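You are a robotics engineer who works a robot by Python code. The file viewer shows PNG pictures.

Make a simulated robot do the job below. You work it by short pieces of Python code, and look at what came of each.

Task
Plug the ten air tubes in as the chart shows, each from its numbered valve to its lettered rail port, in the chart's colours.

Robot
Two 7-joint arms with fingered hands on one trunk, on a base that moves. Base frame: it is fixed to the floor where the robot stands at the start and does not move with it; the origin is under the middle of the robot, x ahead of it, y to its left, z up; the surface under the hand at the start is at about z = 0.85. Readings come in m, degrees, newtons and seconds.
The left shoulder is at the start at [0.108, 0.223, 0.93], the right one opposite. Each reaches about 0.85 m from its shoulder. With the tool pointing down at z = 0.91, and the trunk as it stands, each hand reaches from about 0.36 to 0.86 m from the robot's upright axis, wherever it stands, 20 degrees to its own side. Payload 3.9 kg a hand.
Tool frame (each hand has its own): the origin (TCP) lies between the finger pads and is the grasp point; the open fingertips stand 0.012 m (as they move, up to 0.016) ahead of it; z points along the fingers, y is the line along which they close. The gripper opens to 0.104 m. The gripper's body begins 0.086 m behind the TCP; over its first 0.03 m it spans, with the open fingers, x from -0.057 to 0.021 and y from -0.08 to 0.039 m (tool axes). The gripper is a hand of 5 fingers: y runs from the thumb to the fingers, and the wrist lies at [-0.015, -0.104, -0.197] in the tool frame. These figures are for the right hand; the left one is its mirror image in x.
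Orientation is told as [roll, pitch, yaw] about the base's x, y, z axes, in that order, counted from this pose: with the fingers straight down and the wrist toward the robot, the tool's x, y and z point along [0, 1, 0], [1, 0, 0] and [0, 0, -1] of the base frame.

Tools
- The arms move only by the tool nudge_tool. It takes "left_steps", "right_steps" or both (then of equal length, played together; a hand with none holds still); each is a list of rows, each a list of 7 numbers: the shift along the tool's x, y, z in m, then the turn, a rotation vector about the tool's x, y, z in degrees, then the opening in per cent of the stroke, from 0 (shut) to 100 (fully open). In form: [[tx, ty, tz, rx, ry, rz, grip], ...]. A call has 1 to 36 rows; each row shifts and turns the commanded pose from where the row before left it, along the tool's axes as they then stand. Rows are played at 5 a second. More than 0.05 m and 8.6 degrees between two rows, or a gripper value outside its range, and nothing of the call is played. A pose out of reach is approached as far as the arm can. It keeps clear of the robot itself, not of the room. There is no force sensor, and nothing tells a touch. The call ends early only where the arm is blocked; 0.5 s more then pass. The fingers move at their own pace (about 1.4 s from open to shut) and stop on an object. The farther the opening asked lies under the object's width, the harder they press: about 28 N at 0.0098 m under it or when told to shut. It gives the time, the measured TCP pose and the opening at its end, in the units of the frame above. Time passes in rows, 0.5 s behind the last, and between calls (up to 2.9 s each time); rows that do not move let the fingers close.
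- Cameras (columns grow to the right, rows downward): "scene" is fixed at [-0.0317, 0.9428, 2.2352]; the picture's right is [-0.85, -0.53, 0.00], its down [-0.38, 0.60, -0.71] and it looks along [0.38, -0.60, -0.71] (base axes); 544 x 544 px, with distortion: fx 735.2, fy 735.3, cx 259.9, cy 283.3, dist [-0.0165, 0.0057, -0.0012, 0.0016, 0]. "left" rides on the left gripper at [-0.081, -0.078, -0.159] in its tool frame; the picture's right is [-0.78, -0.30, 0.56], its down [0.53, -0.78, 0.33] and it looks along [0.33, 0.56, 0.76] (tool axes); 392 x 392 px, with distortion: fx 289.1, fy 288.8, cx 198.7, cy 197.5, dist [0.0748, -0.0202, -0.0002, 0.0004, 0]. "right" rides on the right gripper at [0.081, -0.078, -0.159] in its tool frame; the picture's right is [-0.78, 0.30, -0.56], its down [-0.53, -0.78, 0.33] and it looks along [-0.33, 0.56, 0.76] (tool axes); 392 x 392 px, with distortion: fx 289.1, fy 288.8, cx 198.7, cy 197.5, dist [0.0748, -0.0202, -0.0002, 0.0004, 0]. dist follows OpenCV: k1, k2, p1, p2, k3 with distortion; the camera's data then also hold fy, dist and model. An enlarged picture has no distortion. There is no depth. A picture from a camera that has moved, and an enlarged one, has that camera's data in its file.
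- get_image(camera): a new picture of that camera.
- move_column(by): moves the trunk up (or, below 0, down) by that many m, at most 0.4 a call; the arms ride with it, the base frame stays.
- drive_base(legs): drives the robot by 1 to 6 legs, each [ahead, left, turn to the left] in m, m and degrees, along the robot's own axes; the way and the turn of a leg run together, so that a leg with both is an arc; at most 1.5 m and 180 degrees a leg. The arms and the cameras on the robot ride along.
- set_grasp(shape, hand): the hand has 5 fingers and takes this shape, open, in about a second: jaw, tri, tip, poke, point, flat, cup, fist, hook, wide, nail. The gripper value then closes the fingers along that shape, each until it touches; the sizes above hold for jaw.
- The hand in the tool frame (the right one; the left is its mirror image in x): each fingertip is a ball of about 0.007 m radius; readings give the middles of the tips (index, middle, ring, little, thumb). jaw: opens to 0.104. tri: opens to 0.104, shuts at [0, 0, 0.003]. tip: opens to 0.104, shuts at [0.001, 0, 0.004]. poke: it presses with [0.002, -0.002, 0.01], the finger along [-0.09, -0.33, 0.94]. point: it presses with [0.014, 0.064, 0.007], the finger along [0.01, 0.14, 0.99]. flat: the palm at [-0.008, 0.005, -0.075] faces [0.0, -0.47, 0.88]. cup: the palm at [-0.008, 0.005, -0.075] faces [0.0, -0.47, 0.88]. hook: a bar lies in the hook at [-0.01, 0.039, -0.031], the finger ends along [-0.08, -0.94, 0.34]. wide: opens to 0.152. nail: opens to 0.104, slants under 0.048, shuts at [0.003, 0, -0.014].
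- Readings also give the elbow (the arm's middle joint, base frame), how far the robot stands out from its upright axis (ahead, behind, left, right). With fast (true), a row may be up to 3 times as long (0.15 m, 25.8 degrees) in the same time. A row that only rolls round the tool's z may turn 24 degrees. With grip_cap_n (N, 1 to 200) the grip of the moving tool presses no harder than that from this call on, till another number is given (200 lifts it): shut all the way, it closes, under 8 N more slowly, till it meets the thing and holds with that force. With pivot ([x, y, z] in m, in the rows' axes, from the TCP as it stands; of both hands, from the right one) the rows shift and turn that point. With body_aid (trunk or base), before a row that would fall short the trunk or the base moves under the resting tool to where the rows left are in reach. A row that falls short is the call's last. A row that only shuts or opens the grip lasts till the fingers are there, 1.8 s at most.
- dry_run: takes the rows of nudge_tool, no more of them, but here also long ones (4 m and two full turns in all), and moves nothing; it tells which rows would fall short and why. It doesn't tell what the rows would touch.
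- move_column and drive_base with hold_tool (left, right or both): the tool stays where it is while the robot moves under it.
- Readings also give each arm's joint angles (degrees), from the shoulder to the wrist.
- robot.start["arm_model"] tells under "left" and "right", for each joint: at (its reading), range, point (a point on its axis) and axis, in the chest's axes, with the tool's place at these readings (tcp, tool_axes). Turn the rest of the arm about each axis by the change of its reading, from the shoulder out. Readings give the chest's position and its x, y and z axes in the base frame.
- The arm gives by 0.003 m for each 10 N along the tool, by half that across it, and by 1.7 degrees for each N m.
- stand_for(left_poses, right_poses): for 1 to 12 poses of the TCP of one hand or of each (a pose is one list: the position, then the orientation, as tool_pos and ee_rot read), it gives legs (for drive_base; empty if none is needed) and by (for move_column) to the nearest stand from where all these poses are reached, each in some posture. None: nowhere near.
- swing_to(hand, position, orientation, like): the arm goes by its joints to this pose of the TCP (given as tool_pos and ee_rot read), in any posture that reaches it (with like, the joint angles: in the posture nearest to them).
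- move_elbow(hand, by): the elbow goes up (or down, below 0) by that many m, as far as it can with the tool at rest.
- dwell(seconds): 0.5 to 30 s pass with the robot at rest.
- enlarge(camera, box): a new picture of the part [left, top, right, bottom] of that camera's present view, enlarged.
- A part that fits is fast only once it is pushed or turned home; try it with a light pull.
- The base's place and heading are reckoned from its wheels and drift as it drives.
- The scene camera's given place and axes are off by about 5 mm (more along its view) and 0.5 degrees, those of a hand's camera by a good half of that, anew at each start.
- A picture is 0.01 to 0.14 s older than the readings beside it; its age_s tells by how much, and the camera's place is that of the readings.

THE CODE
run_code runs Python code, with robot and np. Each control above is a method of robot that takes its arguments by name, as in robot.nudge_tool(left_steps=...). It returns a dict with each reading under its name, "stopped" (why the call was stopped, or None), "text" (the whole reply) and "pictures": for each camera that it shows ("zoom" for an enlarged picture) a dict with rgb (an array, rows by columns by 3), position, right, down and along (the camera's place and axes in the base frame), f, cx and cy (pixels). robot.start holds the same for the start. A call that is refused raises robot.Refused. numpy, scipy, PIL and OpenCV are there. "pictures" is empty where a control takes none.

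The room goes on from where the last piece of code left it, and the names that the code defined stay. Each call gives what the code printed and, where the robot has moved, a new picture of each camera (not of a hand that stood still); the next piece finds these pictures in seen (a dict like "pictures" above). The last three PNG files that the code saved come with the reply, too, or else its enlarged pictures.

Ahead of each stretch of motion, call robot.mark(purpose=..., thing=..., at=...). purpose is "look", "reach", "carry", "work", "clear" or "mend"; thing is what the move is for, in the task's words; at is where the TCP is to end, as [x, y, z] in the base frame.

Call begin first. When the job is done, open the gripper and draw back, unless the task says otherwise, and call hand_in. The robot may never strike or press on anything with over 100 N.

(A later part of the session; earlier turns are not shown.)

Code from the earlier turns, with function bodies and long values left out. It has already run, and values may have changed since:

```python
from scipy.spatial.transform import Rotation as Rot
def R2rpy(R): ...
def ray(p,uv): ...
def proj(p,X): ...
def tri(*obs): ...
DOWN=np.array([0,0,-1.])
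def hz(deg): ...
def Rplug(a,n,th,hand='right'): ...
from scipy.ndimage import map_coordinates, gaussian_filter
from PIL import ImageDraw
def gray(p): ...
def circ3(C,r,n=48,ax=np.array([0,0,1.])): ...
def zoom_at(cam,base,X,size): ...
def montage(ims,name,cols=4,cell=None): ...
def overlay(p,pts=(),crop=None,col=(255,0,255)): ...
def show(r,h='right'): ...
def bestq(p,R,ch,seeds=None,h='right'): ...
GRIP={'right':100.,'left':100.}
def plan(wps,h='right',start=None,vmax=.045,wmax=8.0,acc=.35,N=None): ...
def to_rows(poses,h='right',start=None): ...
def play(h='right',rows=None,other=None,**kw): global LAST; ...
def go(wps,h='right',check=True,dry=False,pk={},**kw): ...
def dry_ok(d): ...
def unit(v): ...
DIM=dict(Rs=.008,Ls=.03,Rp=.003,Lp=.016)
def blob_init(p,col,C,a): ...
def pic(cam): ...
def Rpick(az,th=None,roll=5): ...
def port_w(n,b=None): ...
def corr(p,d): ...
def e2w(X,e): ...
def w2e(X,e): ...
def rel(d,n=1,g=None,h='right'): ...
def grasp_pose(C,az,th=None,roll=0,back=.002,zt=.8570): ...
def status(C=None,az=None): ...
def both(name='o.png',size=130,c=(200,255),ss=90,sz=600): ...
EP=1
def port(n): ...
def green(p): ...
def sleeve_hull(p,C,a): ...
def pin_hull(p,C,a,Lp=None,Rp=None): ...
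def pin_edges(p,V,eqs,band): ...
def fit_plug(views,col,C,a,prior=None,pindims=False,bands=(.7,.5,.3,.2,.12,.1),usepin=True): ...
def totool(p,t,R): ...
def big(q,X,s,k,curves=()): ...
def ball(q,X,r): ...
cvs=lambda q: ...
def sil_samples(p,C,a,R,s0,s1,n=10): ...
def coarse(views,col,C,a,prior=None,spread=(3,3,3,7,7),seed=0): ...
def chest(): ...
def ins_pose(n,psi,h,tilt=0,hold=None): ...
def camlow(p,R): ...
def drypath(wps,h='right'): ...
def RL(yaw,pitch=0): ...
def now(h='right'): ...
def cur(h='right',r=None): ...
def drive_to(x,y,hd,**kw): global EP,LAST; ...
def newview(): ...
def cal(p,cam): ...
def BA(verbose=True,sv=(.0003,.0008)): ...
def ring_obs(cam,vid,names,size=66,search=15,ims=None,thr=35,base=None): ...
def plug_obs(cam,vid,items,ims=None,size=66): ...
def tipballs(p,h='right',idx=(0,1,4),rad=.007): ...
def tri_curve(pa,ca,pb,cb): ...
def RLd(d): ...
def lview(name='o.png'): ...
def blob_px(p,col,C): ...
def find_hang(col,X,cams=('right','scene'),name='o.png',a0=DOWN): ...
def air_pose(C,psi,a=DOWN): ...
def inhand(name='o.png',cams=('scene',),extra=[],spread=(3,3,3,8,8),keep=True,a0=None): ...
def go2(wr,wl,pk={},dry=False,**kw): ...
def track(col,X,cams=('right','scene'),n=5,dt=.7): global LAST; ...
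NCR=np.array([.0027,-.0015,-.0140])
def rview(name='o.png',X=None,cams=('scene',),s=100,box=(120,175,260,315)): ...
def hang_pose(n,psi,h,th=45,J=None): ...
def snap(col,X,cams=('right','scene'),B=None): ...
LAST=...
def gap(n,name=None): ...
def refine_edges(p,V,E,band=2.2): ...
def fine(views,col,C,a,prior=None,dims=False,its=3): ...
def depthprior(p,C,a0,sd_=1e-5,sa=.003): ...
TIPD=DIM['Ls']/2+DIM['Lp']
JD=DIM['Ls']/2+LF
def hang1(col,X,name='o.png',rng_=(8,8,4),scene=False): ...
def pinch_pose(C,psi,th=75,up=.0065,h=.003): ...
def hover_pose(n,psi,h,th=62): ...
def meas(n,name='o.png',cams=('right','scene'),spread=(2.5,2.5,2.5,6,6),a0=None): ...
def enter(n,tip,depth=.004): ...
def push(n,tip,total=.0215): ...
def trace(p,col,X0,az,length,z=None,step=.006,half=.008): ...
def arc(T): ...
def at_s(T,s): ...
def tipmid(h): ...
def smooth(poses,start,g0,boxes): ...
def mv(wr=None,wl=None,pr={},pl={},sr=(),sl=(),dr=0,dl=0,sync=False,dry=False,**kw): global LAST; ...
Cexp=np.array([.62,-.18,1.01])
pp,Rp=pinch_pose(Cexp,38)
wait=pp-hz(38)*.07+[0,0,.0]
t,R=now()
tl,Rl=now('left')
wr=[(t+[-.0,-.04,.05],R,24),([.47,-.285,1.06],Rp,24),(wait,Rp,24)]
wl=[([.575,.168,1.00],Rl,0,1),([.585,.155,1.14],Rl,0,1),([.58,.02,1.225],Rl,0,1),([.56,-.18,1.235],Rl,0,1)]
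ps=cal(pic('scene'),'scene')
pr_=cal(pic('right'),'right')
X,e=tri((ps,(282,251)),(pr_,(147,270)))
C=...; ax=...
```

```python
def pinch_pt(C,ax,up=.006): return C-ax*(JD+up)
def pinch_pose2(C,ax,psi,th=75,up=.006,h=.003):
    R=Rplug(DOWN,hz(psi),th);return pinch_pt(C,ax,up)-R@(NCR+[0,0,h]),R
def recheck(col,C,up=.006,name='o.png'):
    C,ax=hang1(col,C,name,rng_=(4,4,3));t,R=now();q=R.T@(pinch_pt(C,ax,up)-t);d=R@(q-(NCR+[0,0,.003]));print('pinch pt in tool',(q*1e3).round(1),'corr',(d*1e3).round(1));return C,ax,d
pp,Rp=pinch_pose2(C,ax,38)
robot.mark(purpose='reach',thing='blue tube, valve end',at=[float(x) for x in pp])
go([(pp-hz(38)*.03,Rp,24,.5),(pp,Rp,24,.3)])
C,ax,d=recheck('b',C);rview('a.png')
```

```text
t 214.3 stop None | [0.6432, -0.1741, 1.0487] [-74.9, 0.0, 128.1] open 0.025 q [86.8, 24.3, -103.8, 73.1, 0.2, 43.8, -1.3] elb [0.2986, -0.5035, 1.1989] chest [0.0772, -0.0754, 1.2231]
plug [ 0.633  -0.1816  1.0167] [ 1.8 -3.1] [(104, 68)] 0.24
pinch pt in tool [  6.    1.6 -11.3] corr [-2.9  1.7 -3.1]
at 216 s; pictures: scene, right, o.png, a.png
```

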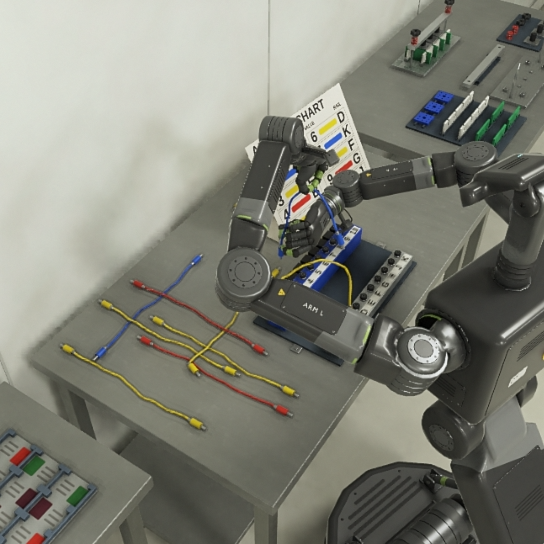

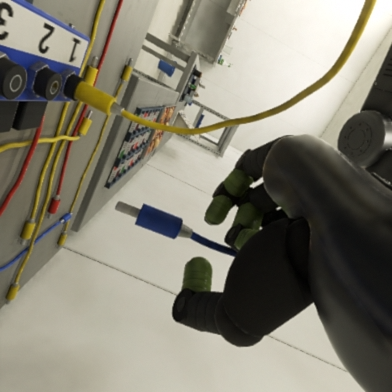

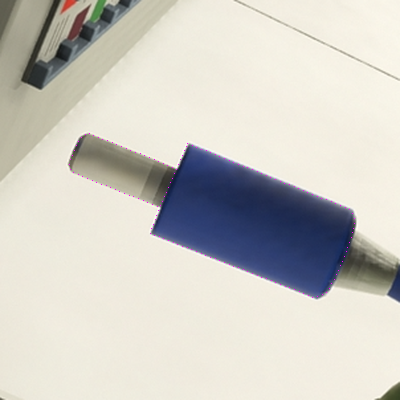

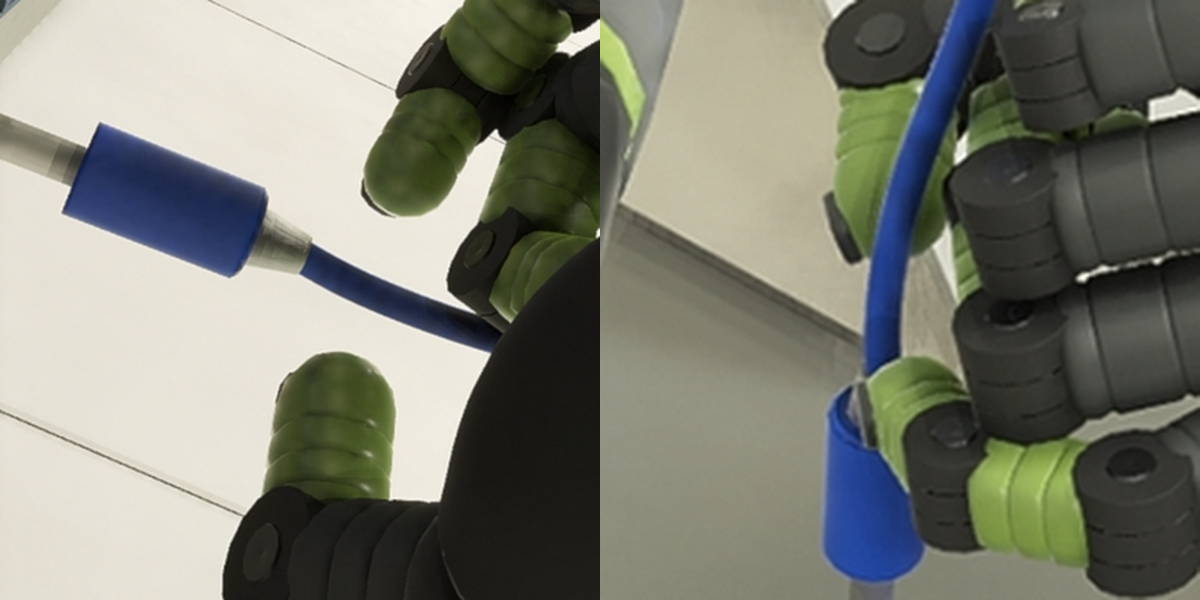

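```python
C,ax,d=recheck('b',C)
if np.linalg.norm(d)<.007:
    play('right',rel(d,1,18)+rel([0,0,0],1,0),grip_cap_n=15)
    print(LAST['right_fingertips'])
    t,R=now()
    a_=unit([.873,.03,.487]);HOLD=dict(c=np.array([.009,-.002,-.009])+a_*JD,a=a_,col='b')
    rview('a.png')
```

```text
plug [ 0.634  -0.1818  1.0169] [ 2.1 -3.4] [(104, 68)] 0.27
pinch pt in tool [  5.6   1.  -10.8] corr [-2.   1.6 -2.9]
t 217.7 stop None | [0.6414, -0.1724, 1.045] [-74.9, 0.1, 128.1] open 0.0 q [86.4, 24.3, -103.7, 73.4, 0.1, 43.3, -1.7] elb [0.299, -0.5069, 1.1957] chest [0.0771, -0.0754, 1.2231]
[[0.0064, 0.0034, -0.0134], [-0.0099, -0.0044, -0.0491], [-0.0245, -0.0072, -0.0571], [-0.0367, -0.0077, -0.0633], [0.0031, -0.0102, -0.015]]
at 220 s; pictures: scene, right, o.png, a.png
```

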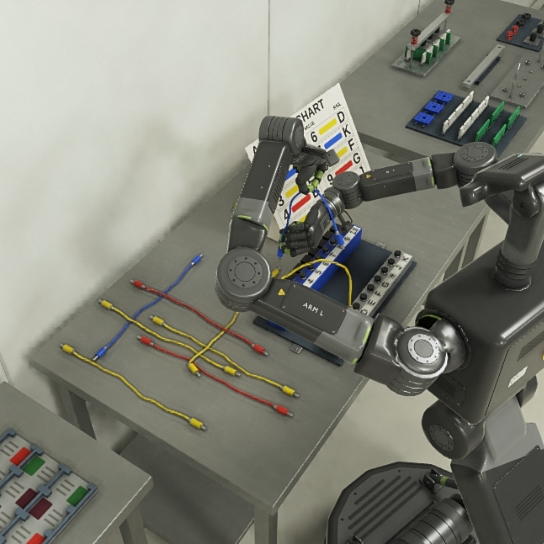

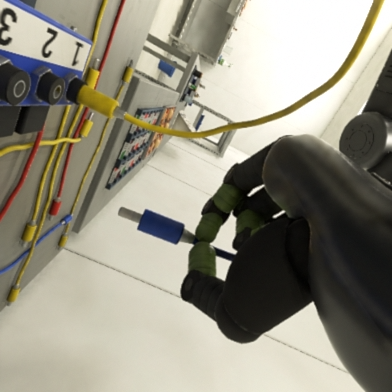

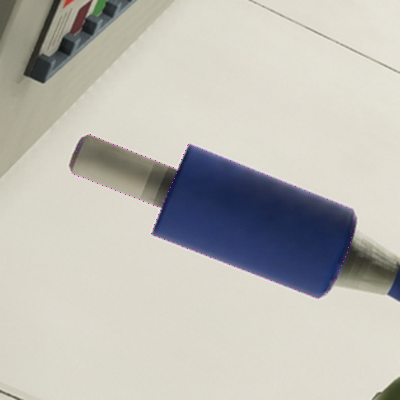

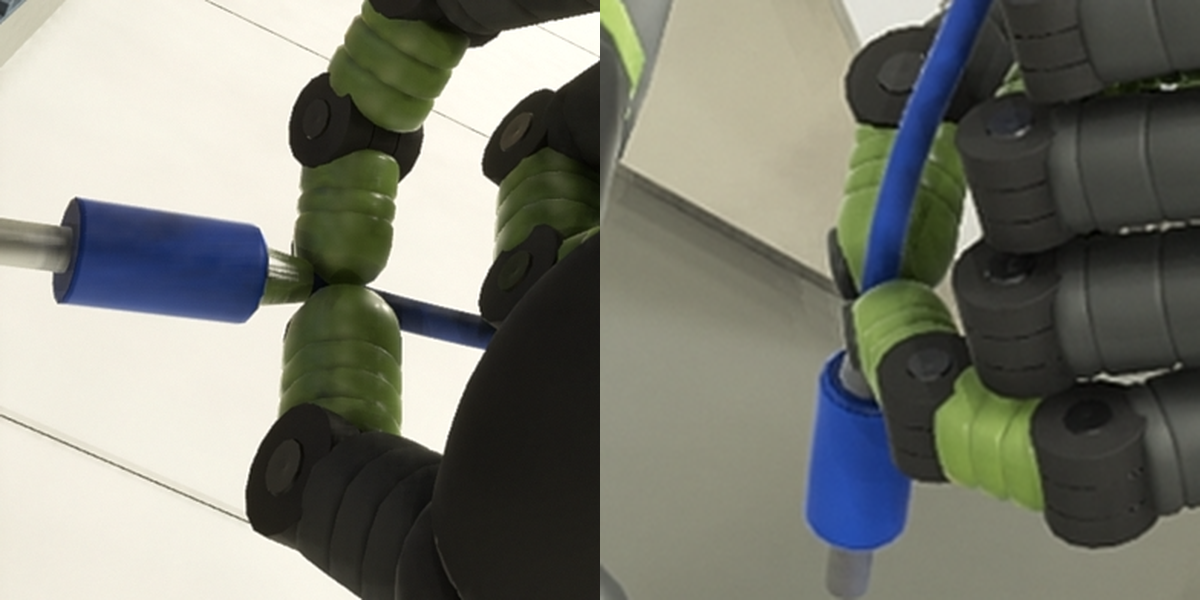

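```python
def inhand(name='o.png',cams=('right','scene'),spread=(3,3,3,10,10)):
    t,R=now();a=R@HOLD['a'];C=t+R@HOLD['c'];B={k:cal(pic(k),k) for k in cams}
    V=[cal(zoom_at(k,B[k],C+a*.004,90 if k=='scene' else 110),k) for k in cams]
    c,ax=coarse(V,HOLD['col'],C,a,None,spread);c,ax,inf=fine(V,HOLD['col'],c,ax);HOLD.update(c=R.T@(c-t),a=R.T@ax)
    print('lean',np.degrees(ax[:2]).round(1),'a_tool',HOLD['a'].round(3),'theta',round(np.degrees(np.arctan2(HOLD['a'][0],HOLD['a'][2])),1),'J',(R.T@(c-ax*JD-t)*1e3).round(1),inf['n'],inf['med']);montage(inf['ims'],name);return c,ax
c,ax=inhand()
```

```text
lean [3.8 0.6] a_tool [ 0.948 -0.035  0.316] theta 71.6 J [ 8.6 -1.5 -8.9] [(104, 66), (66, 12)] 0.24
at 220 s; pictures: o.png
```

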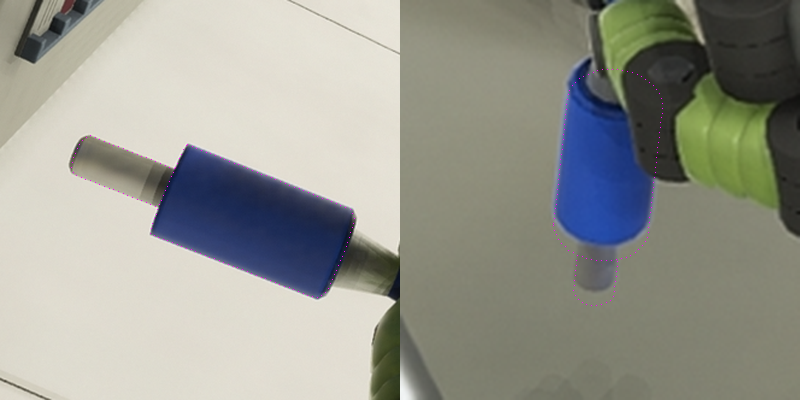

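```python
a_=unit([.885,-.01,.465]);HOLD.update(c=np.array([.0086,-.0015,-.0089])+a_*JD,a=a_)
ph,Rh=hover_pose('2',38,.009)
t,R=now();tl,Rl=now('left')
robot.mark(purpose='carry',thing='blue tube plug to valve 2',at=[float(x) for x in ph])
wr=[(ph+[.008,-.006,.035],Rh,0),(ph,Rh,0,.5)]
wl=[([.528,-.118,1.20],Rl,0),([.515,-.10,1.14],Rl,0)]
mv(wr,wl,pr=dict(vmax=.02),pl=dict(vmax=.02),sr=(3,),sl=(3,),sync=True)
tip,ax,t,R=meas('2',spread=(3,3,3,8,8))
```

```text
12 rows
t 223.1 stop None | [0.6053, -0.142, 0.9857] [-62.4, -0.1, 127.9] open 0.0 q [89.7, 21.5, -112.3, 80.0, -3.0, 35.3, 8.6] elb [0.3088, -0.4902, 1.2039] chest [0.0762, -0.0744, 1.2195]
t 223.1 stop None | [0.5126, -0.1012, 1.1404] [0.1, 0.1, -90.2] open 0.0 q [99.5, 50.9, -78.5, 112.2, 108.0, -68.2, -9.1] elb [0.4655, 0.2886, 1.2599] chest [0.0762, -0.0744, 1.2195]
tip-port mm [-3.   -4.96  9.19] lean deg [-5.  -4.9] J [ 8.4 -1.1 -9.5] ring shift [([-0.61, 0.39], 28), (None, 45)] [(103, 61), (51, 27)] 0.28
at 223 s; pictures: scene, right, left, o.png
```

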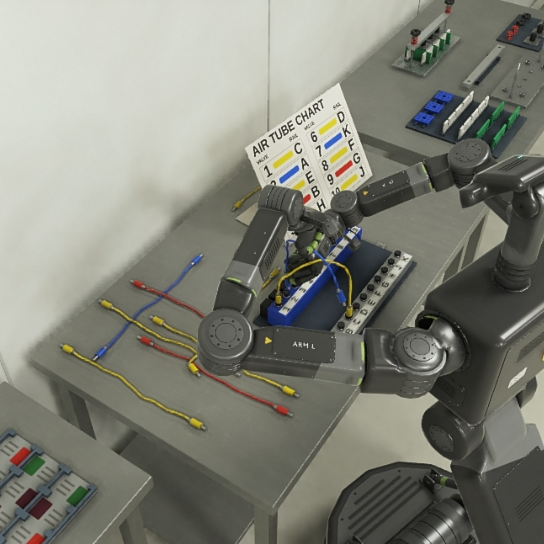

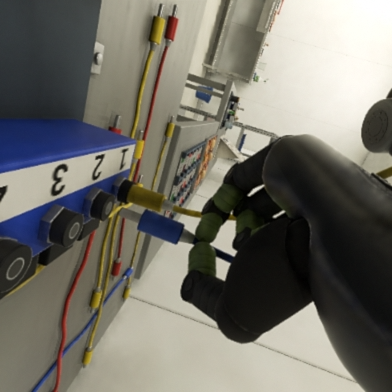

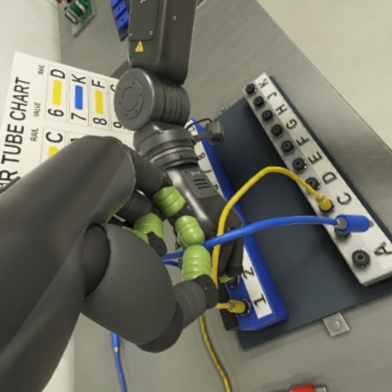

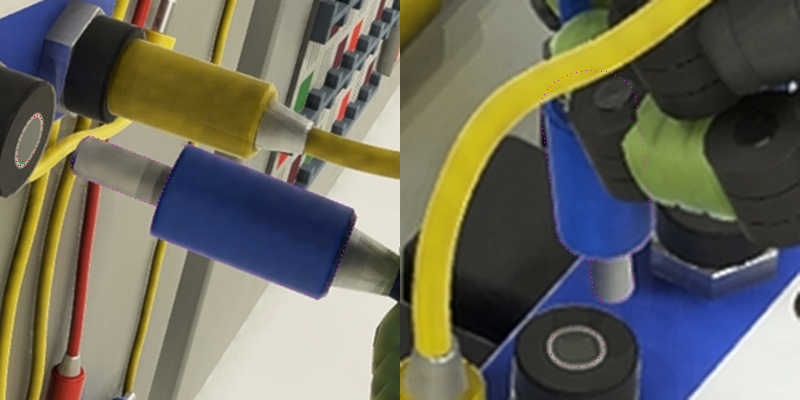

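```python
def align(n,tip,ax,h=.005,gain=1.,k=3):
    t,R=now();w=np.cross(ax,DOWN)*gain;M=Rot.from_rotvec(w).as_matrix();R1=M@R
    t1=port(n)+[0,0,h]-M@(tip-t)
    go([(t1,R1,0)],check=False,pk=dict(N=k))
align('2',tip,ax,h=.006)
tip,ax,t,R=meas('2')
```

```text
t 224.3 stop None | [0.6029, -0.1405, 0.9835] [-68.8, -0.9, 127.9] open 0.0 q [83.8, 24.1, -107.0, 81.1, -2.8, 34.9, 1.1] elb [0.2968, -0.5003, 1.1749] chest [0.0761, -0.0748, 1.2194]
tip-port mm [-2.48  0.74  7.05] lean deg [-0.4 -0.6] J [ 8.3 -0.9 -7.6] ring shift [(None, 0), (None, 28)] [(106, 65), (60, 28)] 0.53
at 224 s; pictures: scene, right, o.png
```

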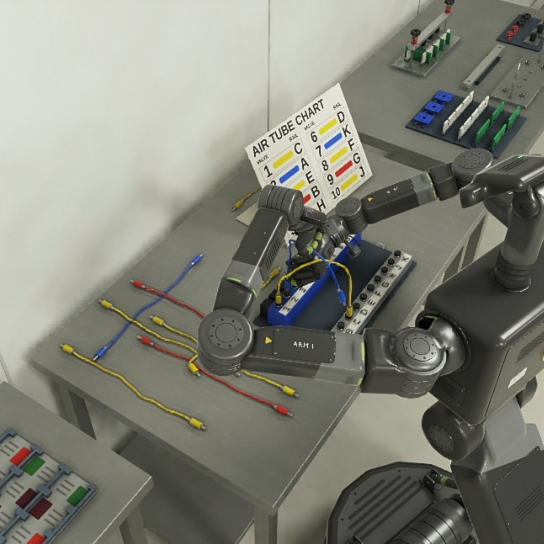

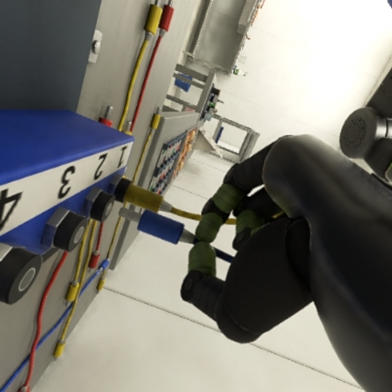

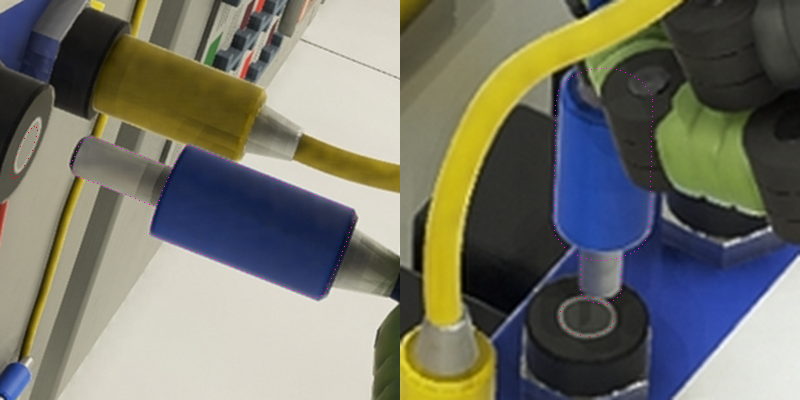

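```python
P=port('2');B=cal(pic('right'),'right');p=cal(zoom_at('right',B,P+[0,0,.004],66),'right')
overlay(p,[proj(p,circ3(P,.0039,30)),proj(p,circ3(P,.0085,40)),proj(p,[tip,[tip[0],tip[1],P[2]]])]).resize((900,900)).save('o.png');print(p['rgb'].shape)
```

```text
(392, 392, 3)
at 224 s; pictures: o.png
```

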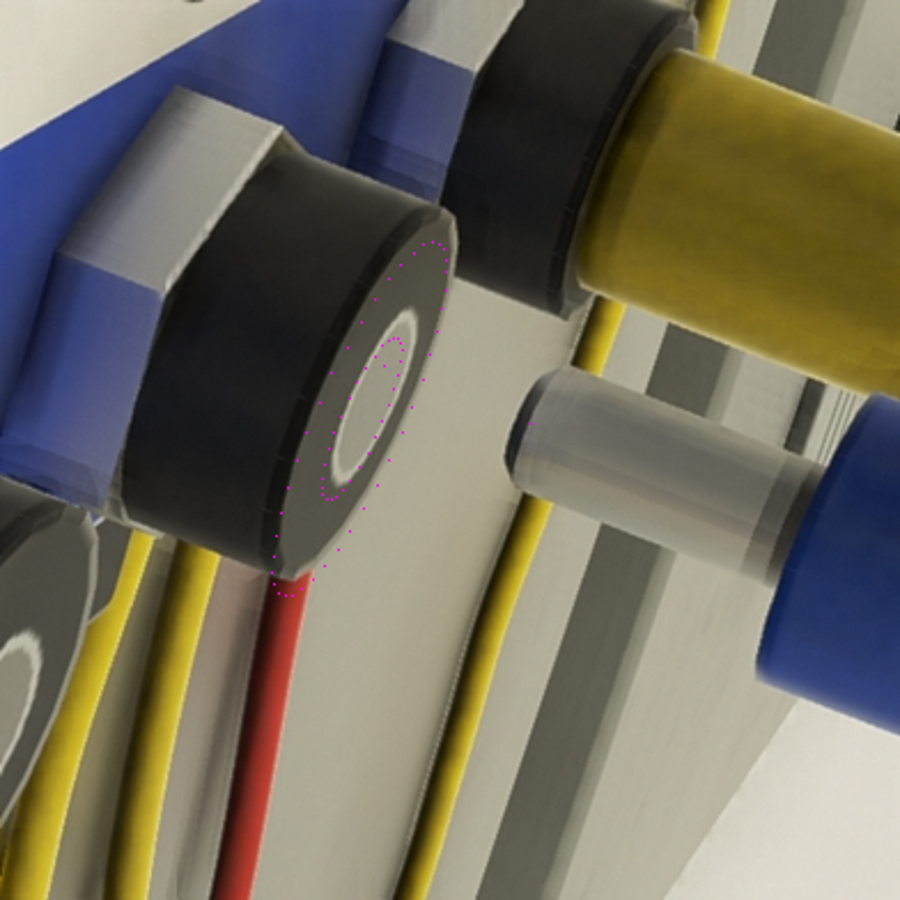

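```python
from scipy.optimize import minimize
def find_disc(p,P,search):
    g=gaussian_filter(gray(p),.6);c=proj(p,P);Ei=proj(p,circ3(P,.0039,48))-c;Eo=proj(p,circ3(P,.0049,48))-c;Eo2=proj(p,circ3(P,.0060,48))-c
    def sc(cx,cy):
        cx=np.atleast_1d(cx)[:,None];cy=np.atleast_1d(cy)[:,None];f=lambda E:map_coordinates(g,[cy+E[:,1],cx+E[:,0]],order=1,cval=128)
        a,b,b2=f(Ei),f(Eo),f(Eo2);return (100*np.tanh((a-np.maximum(b,b2))/90)-.3*np.clip(np.abs(b-b2),0,40)).mean(1)
    st=max(.5,np.linalg.norm(Ei,axis=1).min()/10);gx,gy=np.meshgrid(np.arange(-search,search+.1,st),np.arange(-search,search+.1,st));gx=gx.ravel()+c[0];gy=gy.ravel()+c[1]
    i=sc(gx,gy).argmax();w0=np.array([gx[i],gy[i]]);w=minimize(lambda w:-sc(*w)[0],w0,method='Nelder-Mead',options=dict(initial_simplex=np.vstack([w0,w0+np.eye(2)*.5]),xatol=.02)).x
    return w,float(sc(*w)[0])
def meas(n,name='o.png',cams=('right','scene'),spread=(2.5,2.5,2.5,6,6),a0=None,ref=None):
    t,R=now();a=R@HOLD['a'] if a0 is None else unit(a0);J=t+R@(HOLD['c']-HOLD['a']*JD);C=J+a*JD;B={k:cal(pic(k),k) for k in cams};P=port(n)
    X=C+a*.017;V=[cal(zoom_at(k,B[k],X,90 if k=='scene' else 124),k) for k in cams];sh=[]
    for k,p in zip(cams,V):
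        px=p['f']/((P-p['position'])@p['along'])/1e3;uv,scv=find_disc(p,P,(1.5 if k=='scene' else 3.5)*px);d=uv-proj(p,P)
        ok=scv>25
        if ok:SH[k,n,tuple(t.round(4)) if k!='scene' else EP]=d/px
        elif k=='scene' and (k,n,EP) in SH:d=SH[k,n,EP]*px;ok=True
        if ok:p['cx']+=d[0];p['cy']+=d[1]
        sh.append(((d/px).round(2).tolist() if ok else None,round(scv)))
    c,ax=coarse(V,HOLD['col'],C,a,None,spread);c,ax,inf=fine(V,HOLD['col'],c,ax);HOLD.update(c=R.T@(c-t),a=R.T@ax);tip=c+ax*TIPD
    for p,im in zip(V,inf['ims']):
        rp=DIM['Rs']*p['f']/((c-p['position'])@p['along']);cc=proj(p,c+ax*.008);s=int(rp*4.2);k=400/(2*s);d=ImageDraw.Draw(im)
        for Y in proj(p,circ3(P,.0039,20)):x,y=(Y-np.floor(cc)+s+.5)*k-.5;d.point((round(x),round(y)),fill=(255,0,0))
    print('tip-port mm',((tip-P)*1e3).round(2),'lean deg',np.degrees(ax[:2]).round(1),'J',(R.T@(c-ax*JD-t)*1e3).round(1),'ring shift',sh,inf['n'],inf['med']);montage(inf['ims'],name);return tip,ax,t,R
SH={}
tip,ax,t,R=meas('2')
```

```text
tip-port mm [-1.8  -0.39  6.96] lean deg [-0.6 -1. ] J [ 8.3 -2.1 -7.4] ring shift [([0.54, -1.03], 55), ([0.03, 0.03], 40)] [(105, 62), (57, 28)] 0.45
at 224 s; pictures: o.png
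```

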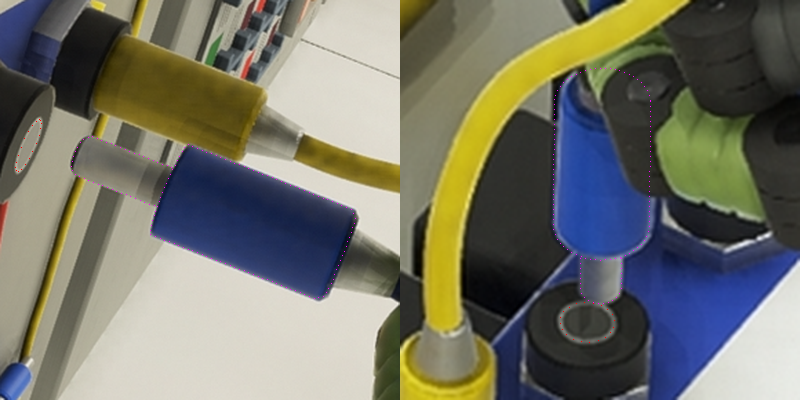

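```python
robot.mark(purpose='work',thing='blue tube plug into valve 2',at=[float(x) for x in t+port('2')-tip-[0,0,.0134]])
ok,tip=enter('2',tip);print(ok)
if ok:push('2',tip)
```

```text
t 226.0 stop None | [0.6062, -0.1396, 0.9734] [-68.8, -0.9, 127.9] open 0.0 q [82.3, 23.3, -106.7, 79.1, -3.0, 35.6, 0.2] elb [0.2982, -0.498, 1.168] chest [0.0759, -0.0744, 1.2195]
tip-port mm [-0.01  0.83 -5.58] lean deg [-1.2  0.8] J [ 8.  -1.4 -8.7] ring shift [(None, 17), ([0.02, 0.04], 28)] [(106, 42), (61, 11)] 0.51
True
t 227.9 stop None | [0.6032, -0.1406, 0.9623] [-68.7, -0.5, 128.1] open 0.0 q [81.3, 22.7, -107.4, 77.9, -1.9, 35.9, -2.0] elb [0.2986, -0.4976, 1.1628] chest [0.0758, -0.0734, 1.22]
at 228 s; pictures: scene, right, o.png, a.png
```

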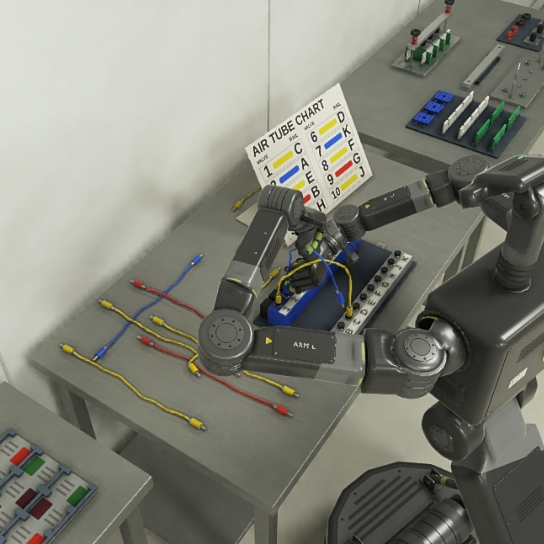

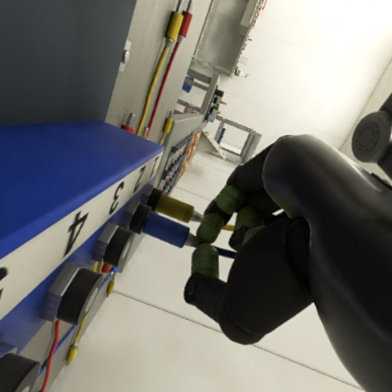

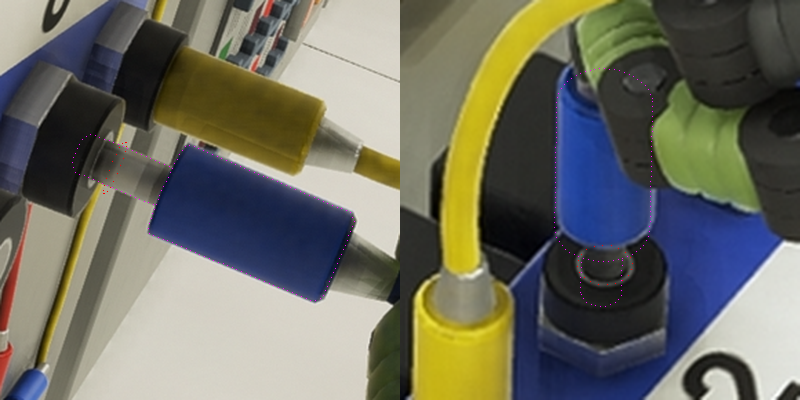

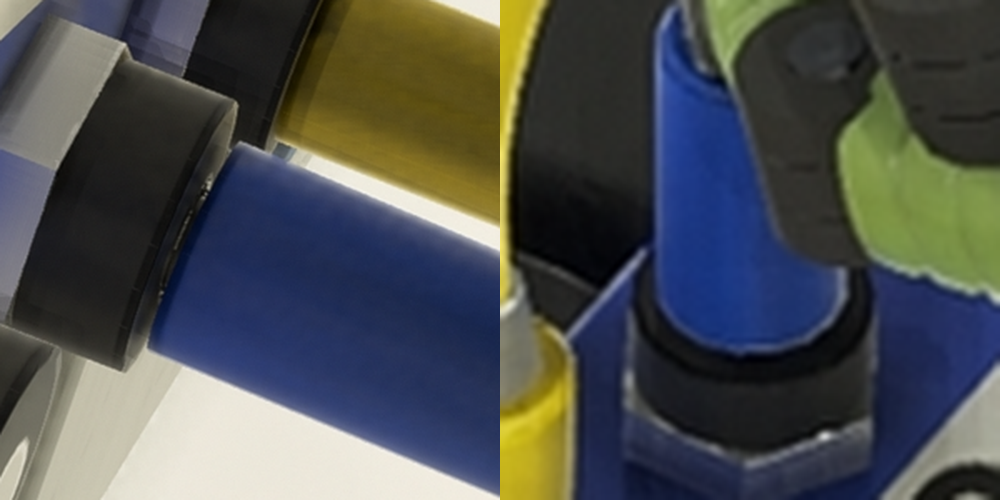

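```python
play('right',rel([0,0,-.0025],1)+rel([0,0,0],1));gap('2','a.png');print(LAST['right_fingertips']);rview('o.png')
```

```text
t 228.7 stop None | [0.6035, -0.14, 0.9598] [-68.9, -0.5, 128.1] open 0.0 q [81.0, 22.5, -107.3, 77.6, -1.9, 36.0, -2.2] elb [0.2995, -0.4962, 1.1625] chest [0.0746, -0.0731, 1.2193]
[[0.0039, 0.0037, -0.0137], [-0.0078, -0.0027, -0.0583], [-0.0245, -0.0034, -0.0651], [-0.0373, -0.0047, -0.0705], [0.0014, -0.01, -0.0148]]
at 229 s; pictures: scene, a.png, o.png
```

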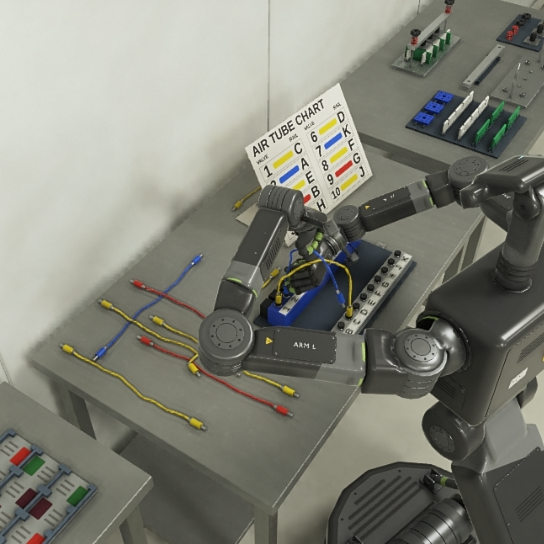

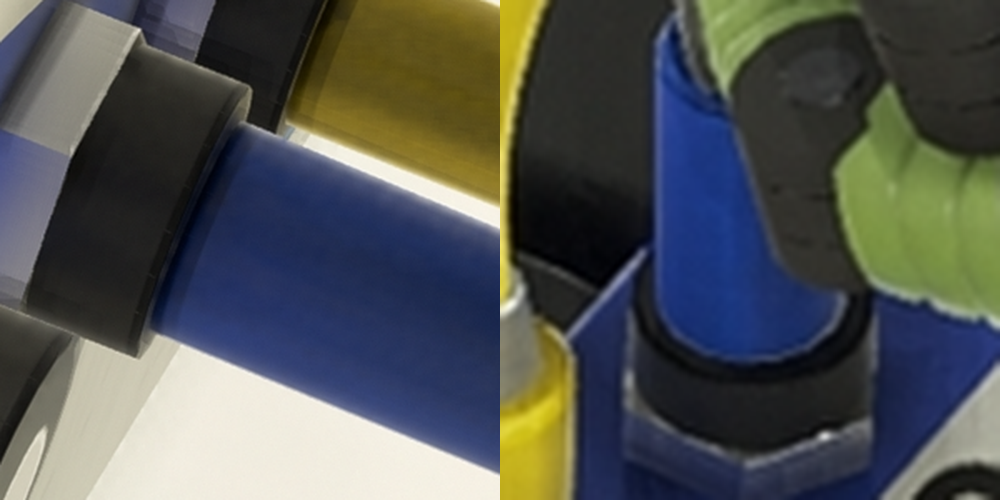

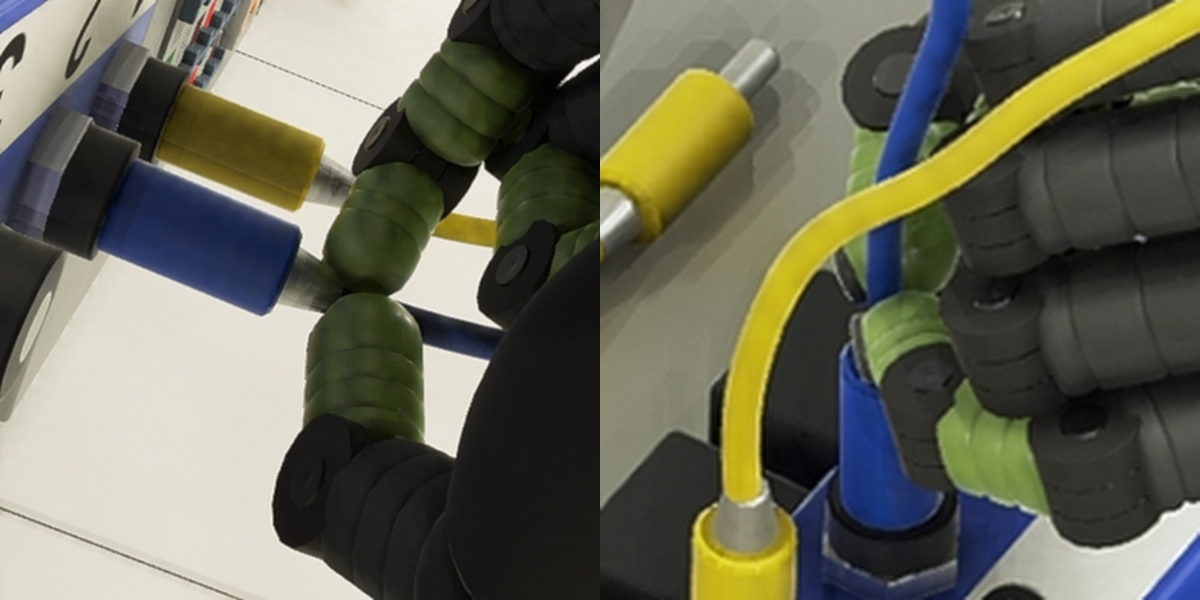

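```python
t,R=now()
play('right',rel([0,0,.0105],3)+rel([0,0,0],1));gap('2','a.png')
ps=cal(pic('scene'),'scene');pl_=cal(pic('left'),'left')
X,e=tri((ps,(341,297)),(pl_,(352,223)));print(X,e)
CB,axB=find_hang('b',X,cams=('left','scene'))
for psi in (10,20,30):
    pp,Rp=pinch_pose2(CB,axB,psi);w=pp-hz(psi)*.05
    print(psi,w,bestq(w,Rp,chest(),[LAST['right_joint angles']],'right') if True else '')
```

```text
t 230.0 stop None | [0.6064, -0.1395, 0.9636] [-69.0, -0.6, 128.0] open 0.0 q [81.4, 22.9, -107.1, 78.4, -2.0, 35.7, -1.9] elb [0.2971, -0.4976, 1.1628] chest [0.0762, -0.0738, 1.2201]
[ 0.4325 -0.1061  1.038 ] [0.0003, 0.0003]
plug [ 0.4295 -0.0985  1.039 ] [-0.1052 -0.2091 -0.9722] [(115, 0), (55, 5)] 2.1
10 [ 0.3941 -0.0979  1.0661] None
20 [ 0.3956 -0.1045  1.0661] None
30 [ 0.3983 -0.1107  1.0661] (np.float64(5.465156192465514), array([  84.519 ,   45.1305, -105.3671,  138.5348,   -3.1637,   -9.7093,   -3.7884]), array([ 0.2062, -0.5807,  1.188 ]))
at 230 s; pictures: scene, right, a.png, o.png
```

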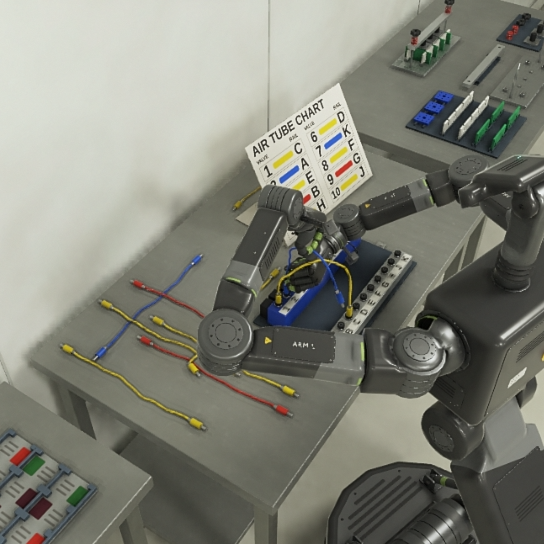

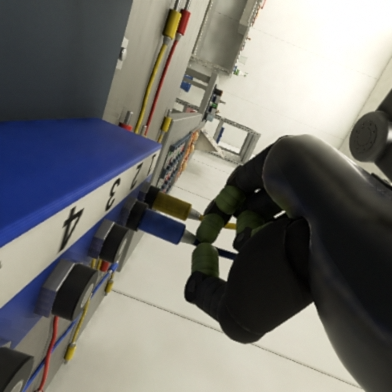

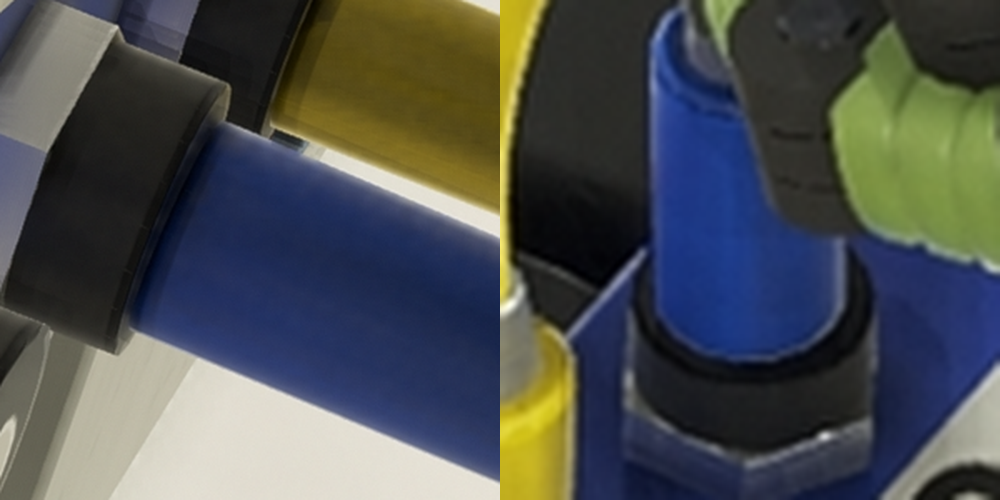

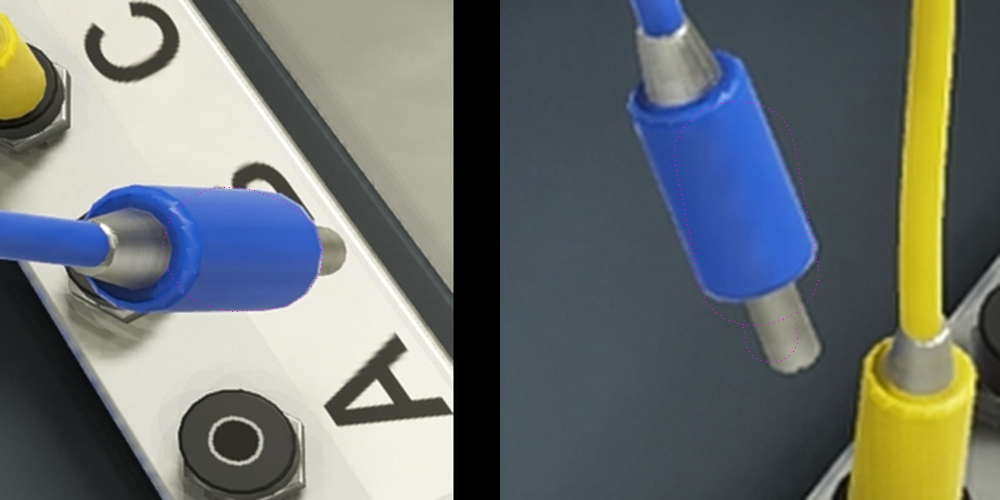

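```python
def find_hang2(col,X,cams=('left','scene'),name='o.png',a0=DOWN,sp=20):
    X=np.array(X,float);B={k:cal(pic(k),k) for k in cams}
    for it in range(2):
        V=[cal(zoom_at(k,B[k],X,90 if k=='scene' else int(np.clip(290*.075/np.linalg.norm(X-B[k]['position']),66,150))),k) for k in cams];px=[blob_px(p,col,X) for p in V]
        if it==0 and all(q is not None for q in px):X,e=tri(*zip(V,px))
    c,ax=coarse(V,col,X,unit(a0),None,(5,5,5,sp,sp));c,ax=coarse(V,col,c,ax,None,(3,3,3,6,6));c,ax,inf=fine(V,col,c,ax,its=4);print('plug',c,ax,inf['n'],inf['med']);montage(inf['ims'],name);return c,ax
CB,axB=find_hang2('b',X,a0=[-.4,0,-.9])
def pinch_pose3(C,ax,psi,th=70,up=.006,h=.003):
    n=unit(hz(psi)-ax*(hz(psi)@ax));R=Rplug(ax,n,th);return pinch_pt(C,ax,up)-R@(NCR+[0,0,h]),R,n
for psi in (10,20,30,40):
    pp,Rp,n_=pinch_pose3(CB,axB,psi);w=pp-n_*.05
    print(psi,w,R2rpy(Rp),bestq(w,Rp,chest(),[LAST['right_joint angles']],'right'))
```

```text
plug [ 0.4334 -0.1004  1.0411] [-0.446   0.0163 -0.8949] [(102, 25), (103, 45)] 0.94
10 [ 0.4112 -0.1071  1.0822] [-44.1243  -5.9674 100.    ] (np.float64(7.078006843067897), array([ 120.8614,   28.0661, -118.7579,  136.922 ,   23.0362,  -19.2988,   34.0241]), array([ 0.2491, -0.5105,  1.3606]))
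20 [ 0.4128 -0.1143  1.0813] [-45.5721 -10.6268 110.    ] (np.float64(11.795973834243796), array([ 117.5138,   33.7601, -121.0949,  132.204 ,   14.4787,   -1.9444,   32.2597]), array([ 0.2347, -0.5365,  1.3375]))
30 [ 0.4155 -0.1208  1.0798] [-47.7834 -14.8437 120.    ] (np.float64(18.61713855290367), array([ 112.0146,   37.1466, -119.9767,  125.3829,    8.5591,   14.645 ,   29.9805]), array([ 0.2301, -0.552 ,  1.309 ]))
40 [ 0.4191 -0.1264  1.0779] [-50.6595 -18.4885 130.    ] (np.float64(26.680844676812796), array([ 106.0977,   37.8381, -117.2797,  117.3192,    5.7562,   30.2955,   26.7013]), array([ 0.2346, -0.5566,  1.2823]))
at 230 s; pictures: o.png
```

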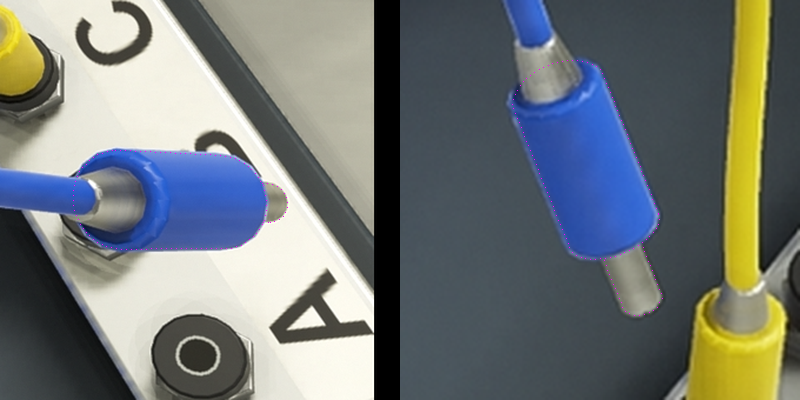

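```python
t,R=now();pp,Rp,n_=pinch_pose3(CB,axB,30);w=pp-n_*.035
robot.mark(purpose='clear',thing='blue tube at valve 2',at=[float(x) for x in t-R[:,2]*.045])
play('right',rel([0,0,0],1,20))
robot.mark(purpose='reach',thing='blue tube, rail end',at=[float(x) for x in pp])
wr=[(t-R[:,2]*.04,R,22,.5),([.525,-.24,1.02],R,24),([.44,-.25,1.075],Rplug(DOWN,hz(34),56),24),([.395,-.18,1.095],Rp,24),(w,Rp,24,.6)]
mv(wr,pr=dict(vmax=.035))
gap('2','a.png')
```

```text
t 231.3 stop None | [0.6054, -0.14, 0.9652] [-69.0, -0.6, 128.1] open 0.0216 q [81.6, 22.9, -107.1, 78.3, -2.0, 35.8, -1.7] elb [0.3016, -0.4938, 1.1617] chest [0.076, -0.074, 1.2202]
16 rows
t 235.2 stop None | [0.4253, -0.1158, 1.076] [-47.9, -14.7, 119.9] open 0.0246 q [109.3, 36.4, -117.2, 124.1, 0.9, 13.9, 37.0] elb [0.2397, -0.5502, 1.2986] chest [0.076, -0.0737, 1.2186]
at 235 s; pictures: scene, right, a.png
```

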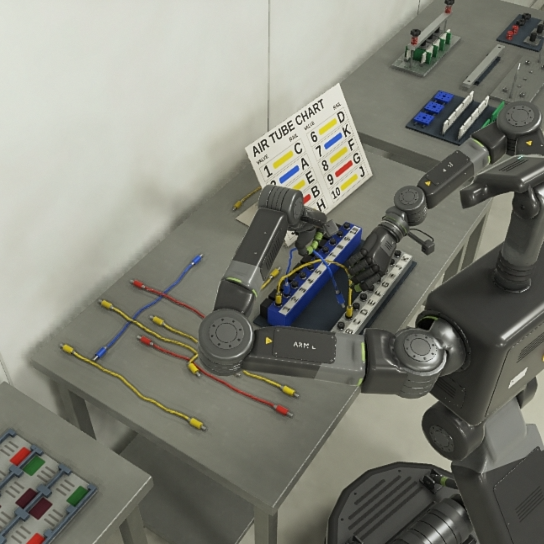

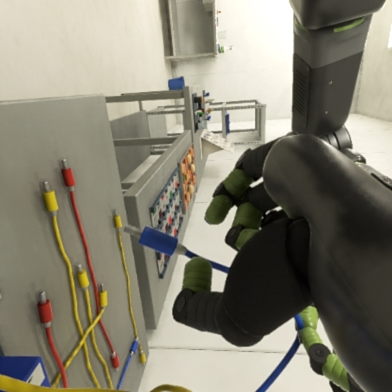

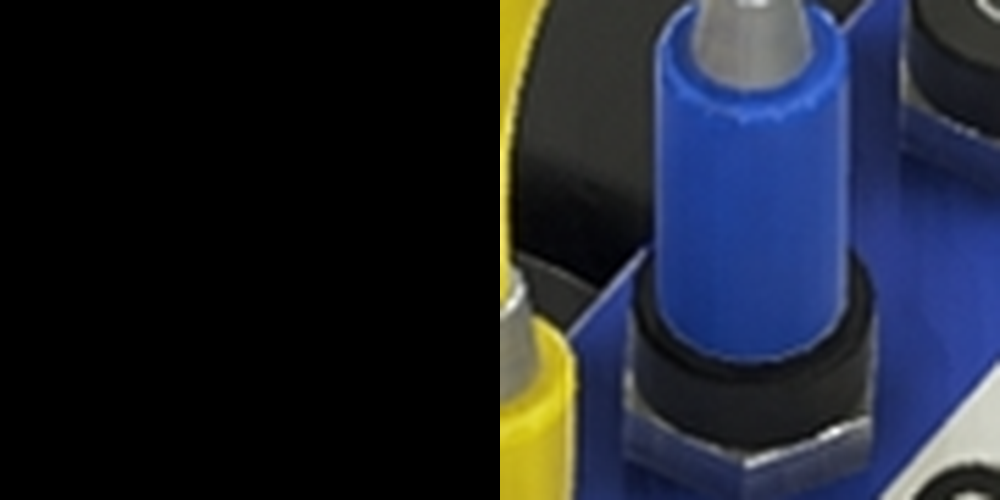

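```python
def hangr(col,C,ax,name='o.png',rng_=(6,6,6),sig=.04,other=()):
    X=np.array(C,float);a0=unit(ax);B_=cal(pic('right'),'right');p=cal(zoom_at('right',B_,X+a0*.004,int(np.clip(290*.075/np.linalg.norm(X-B_['position']),66,140))),'right');V=[p]
    px=blob_px(p,col,X);o,d=ray(p,px);X=o+d*np.linalg.norm(X-o)
    for k in other:V.append(cal(zoom_at(k,cal(pic(k),k),X,90 if k=='scene' else 130),k))
    c,a=coarse(V,col,X,a0,lambda c,a:(a-a0)/.1,(*rng_,8,8));c,a,inf=fine(V,col,c,a,prior=lambda c,a:(a-a0)/sig,its=4)
    t,R=now();q=R.T@(pinch_pt(c,a)-t);d=R@(q-(NCR+[0,0,.003]));at=R.T@a
    print('plug',c,a.round(3),'| in tool',(q*1e3).round(1),'theta',round(np.degrees(np.arctan2(at[0],at[2])),1),'ay',at[1].round(2),'corr',(d*1e3).round(1),inf['n'],inf['med']);montage(inf['ims'],name);return c,a,d
c1,a1,d=hangr('b',CB,axB)
c2,a2,d=hangr('b',CB,axB,'a.png',other=('scene','left'))
```

```text
plug [ 0.4317 -0.0972  1.0446] [-0.432  0.032 -0.901] | in tool [-11.1   4.6  23.6] theta 68.9 ay 0.01 corr [ 25.8  25.3 -11. ] [(102, 57)] 0.69
plug [ 0.4314 -0.0976  1.0447] [-0.437  0.027 -0.899] | in tool [-11.    4.4  23.3] theta 69.4 ay 0.01 corr [ 25.6  24.9 -10.9] [(101, 57), (88, 45), (73, 11)] 0.87
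at 235 s; pictures: o.png, a.png
```

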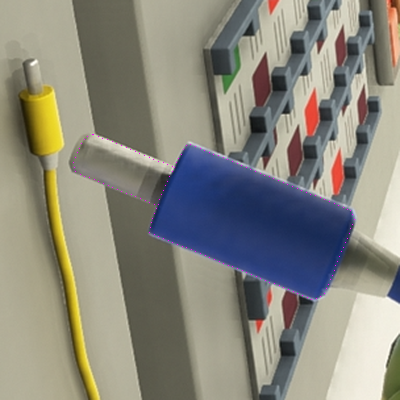

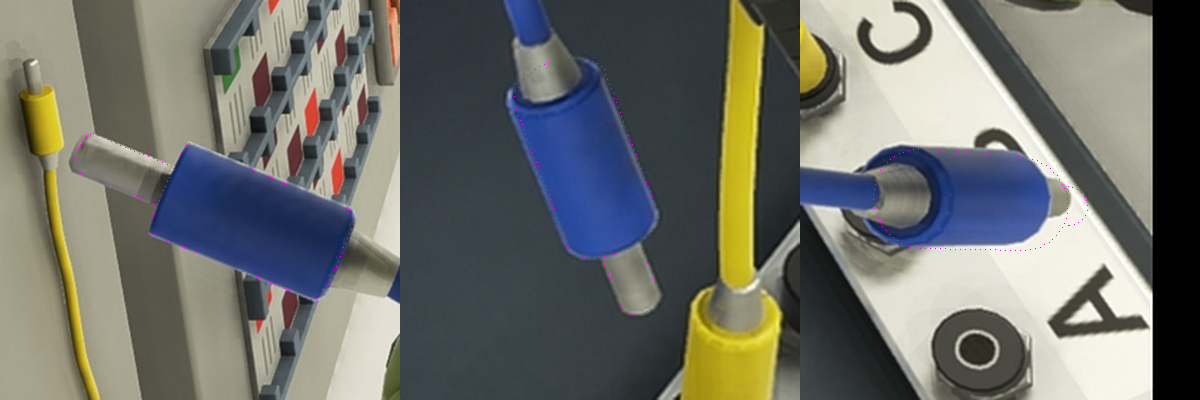

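```python
def movein(d,g=24):
    t,R=now();go([(t+d,R,g,.5)],check=False,pk=dict(vmax=.03))
def pinch(col,c,a,lim=.006):
    global HOLD
    c,a,d=hangr(col,c,a,rng_=(4,4,4))
    if np.linalg.norm(d)>lim:print('NOT PINCHED');return False
    play('right',rel(d,1,18)+rel([0,0,0],1,0),grip_cap_n=15);t,R=now();at=unit(R.T@a+[-.02,0,.06])
    HOLD=dict(c=np.array([.0086,-.0015,-.0089])+at*JD,a=at,col=col);print(LAST['right_fingertips'][0],LAST['right_fingertips'][4]);inhand(cams=('right',),spread=(3,3,3,8,8));rview('a.png');return True
movein(d);pinch('b',c2,a2)
```

```text
t 236.5 stop None | [0.4512, -0.0886, 1.066] [-47.9, -14.7, 119.9] open 0.0246 q [105.8, 30.0, -115.2, 118.0, 1.3, 13.0, 36.8] elb [0.2709, -0.5266, 1.2869] chest [0.0763, -0.0734, 1.2186]
plug [ 0.431  -0.0975  1.0435] [-0.463 -0.031 -0.886] | in tool [  3.7  -1.3 -12. ] theta 72.5 ay -0.03 corr [-1.3 -0.5 -0. ] [(96, 62)] 0.59
t 238.3 stop None | [0.4511, -0.0909, 1.0655] [-47.9, -14.7, 119.9] open 0.0 q [105.9, 30.2, -115.3, 118.2, 1.2, 12.9, 36.8] elb [0.271, -0.5286, 1.287] chest [0.0763, -0.0735, 1.2186]
[0.0041, 0.005, -0.0133] [0.0022, -0.0102, -0.015]
lean [-27.5   1.2] a_tool [0.95  0.026 0.311] theta 71.9 J [ 8.6 -1.1 -9.1] [(97, 62)] 0.51
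at 239 s; pictures: scene, right, o.png, a.png
```

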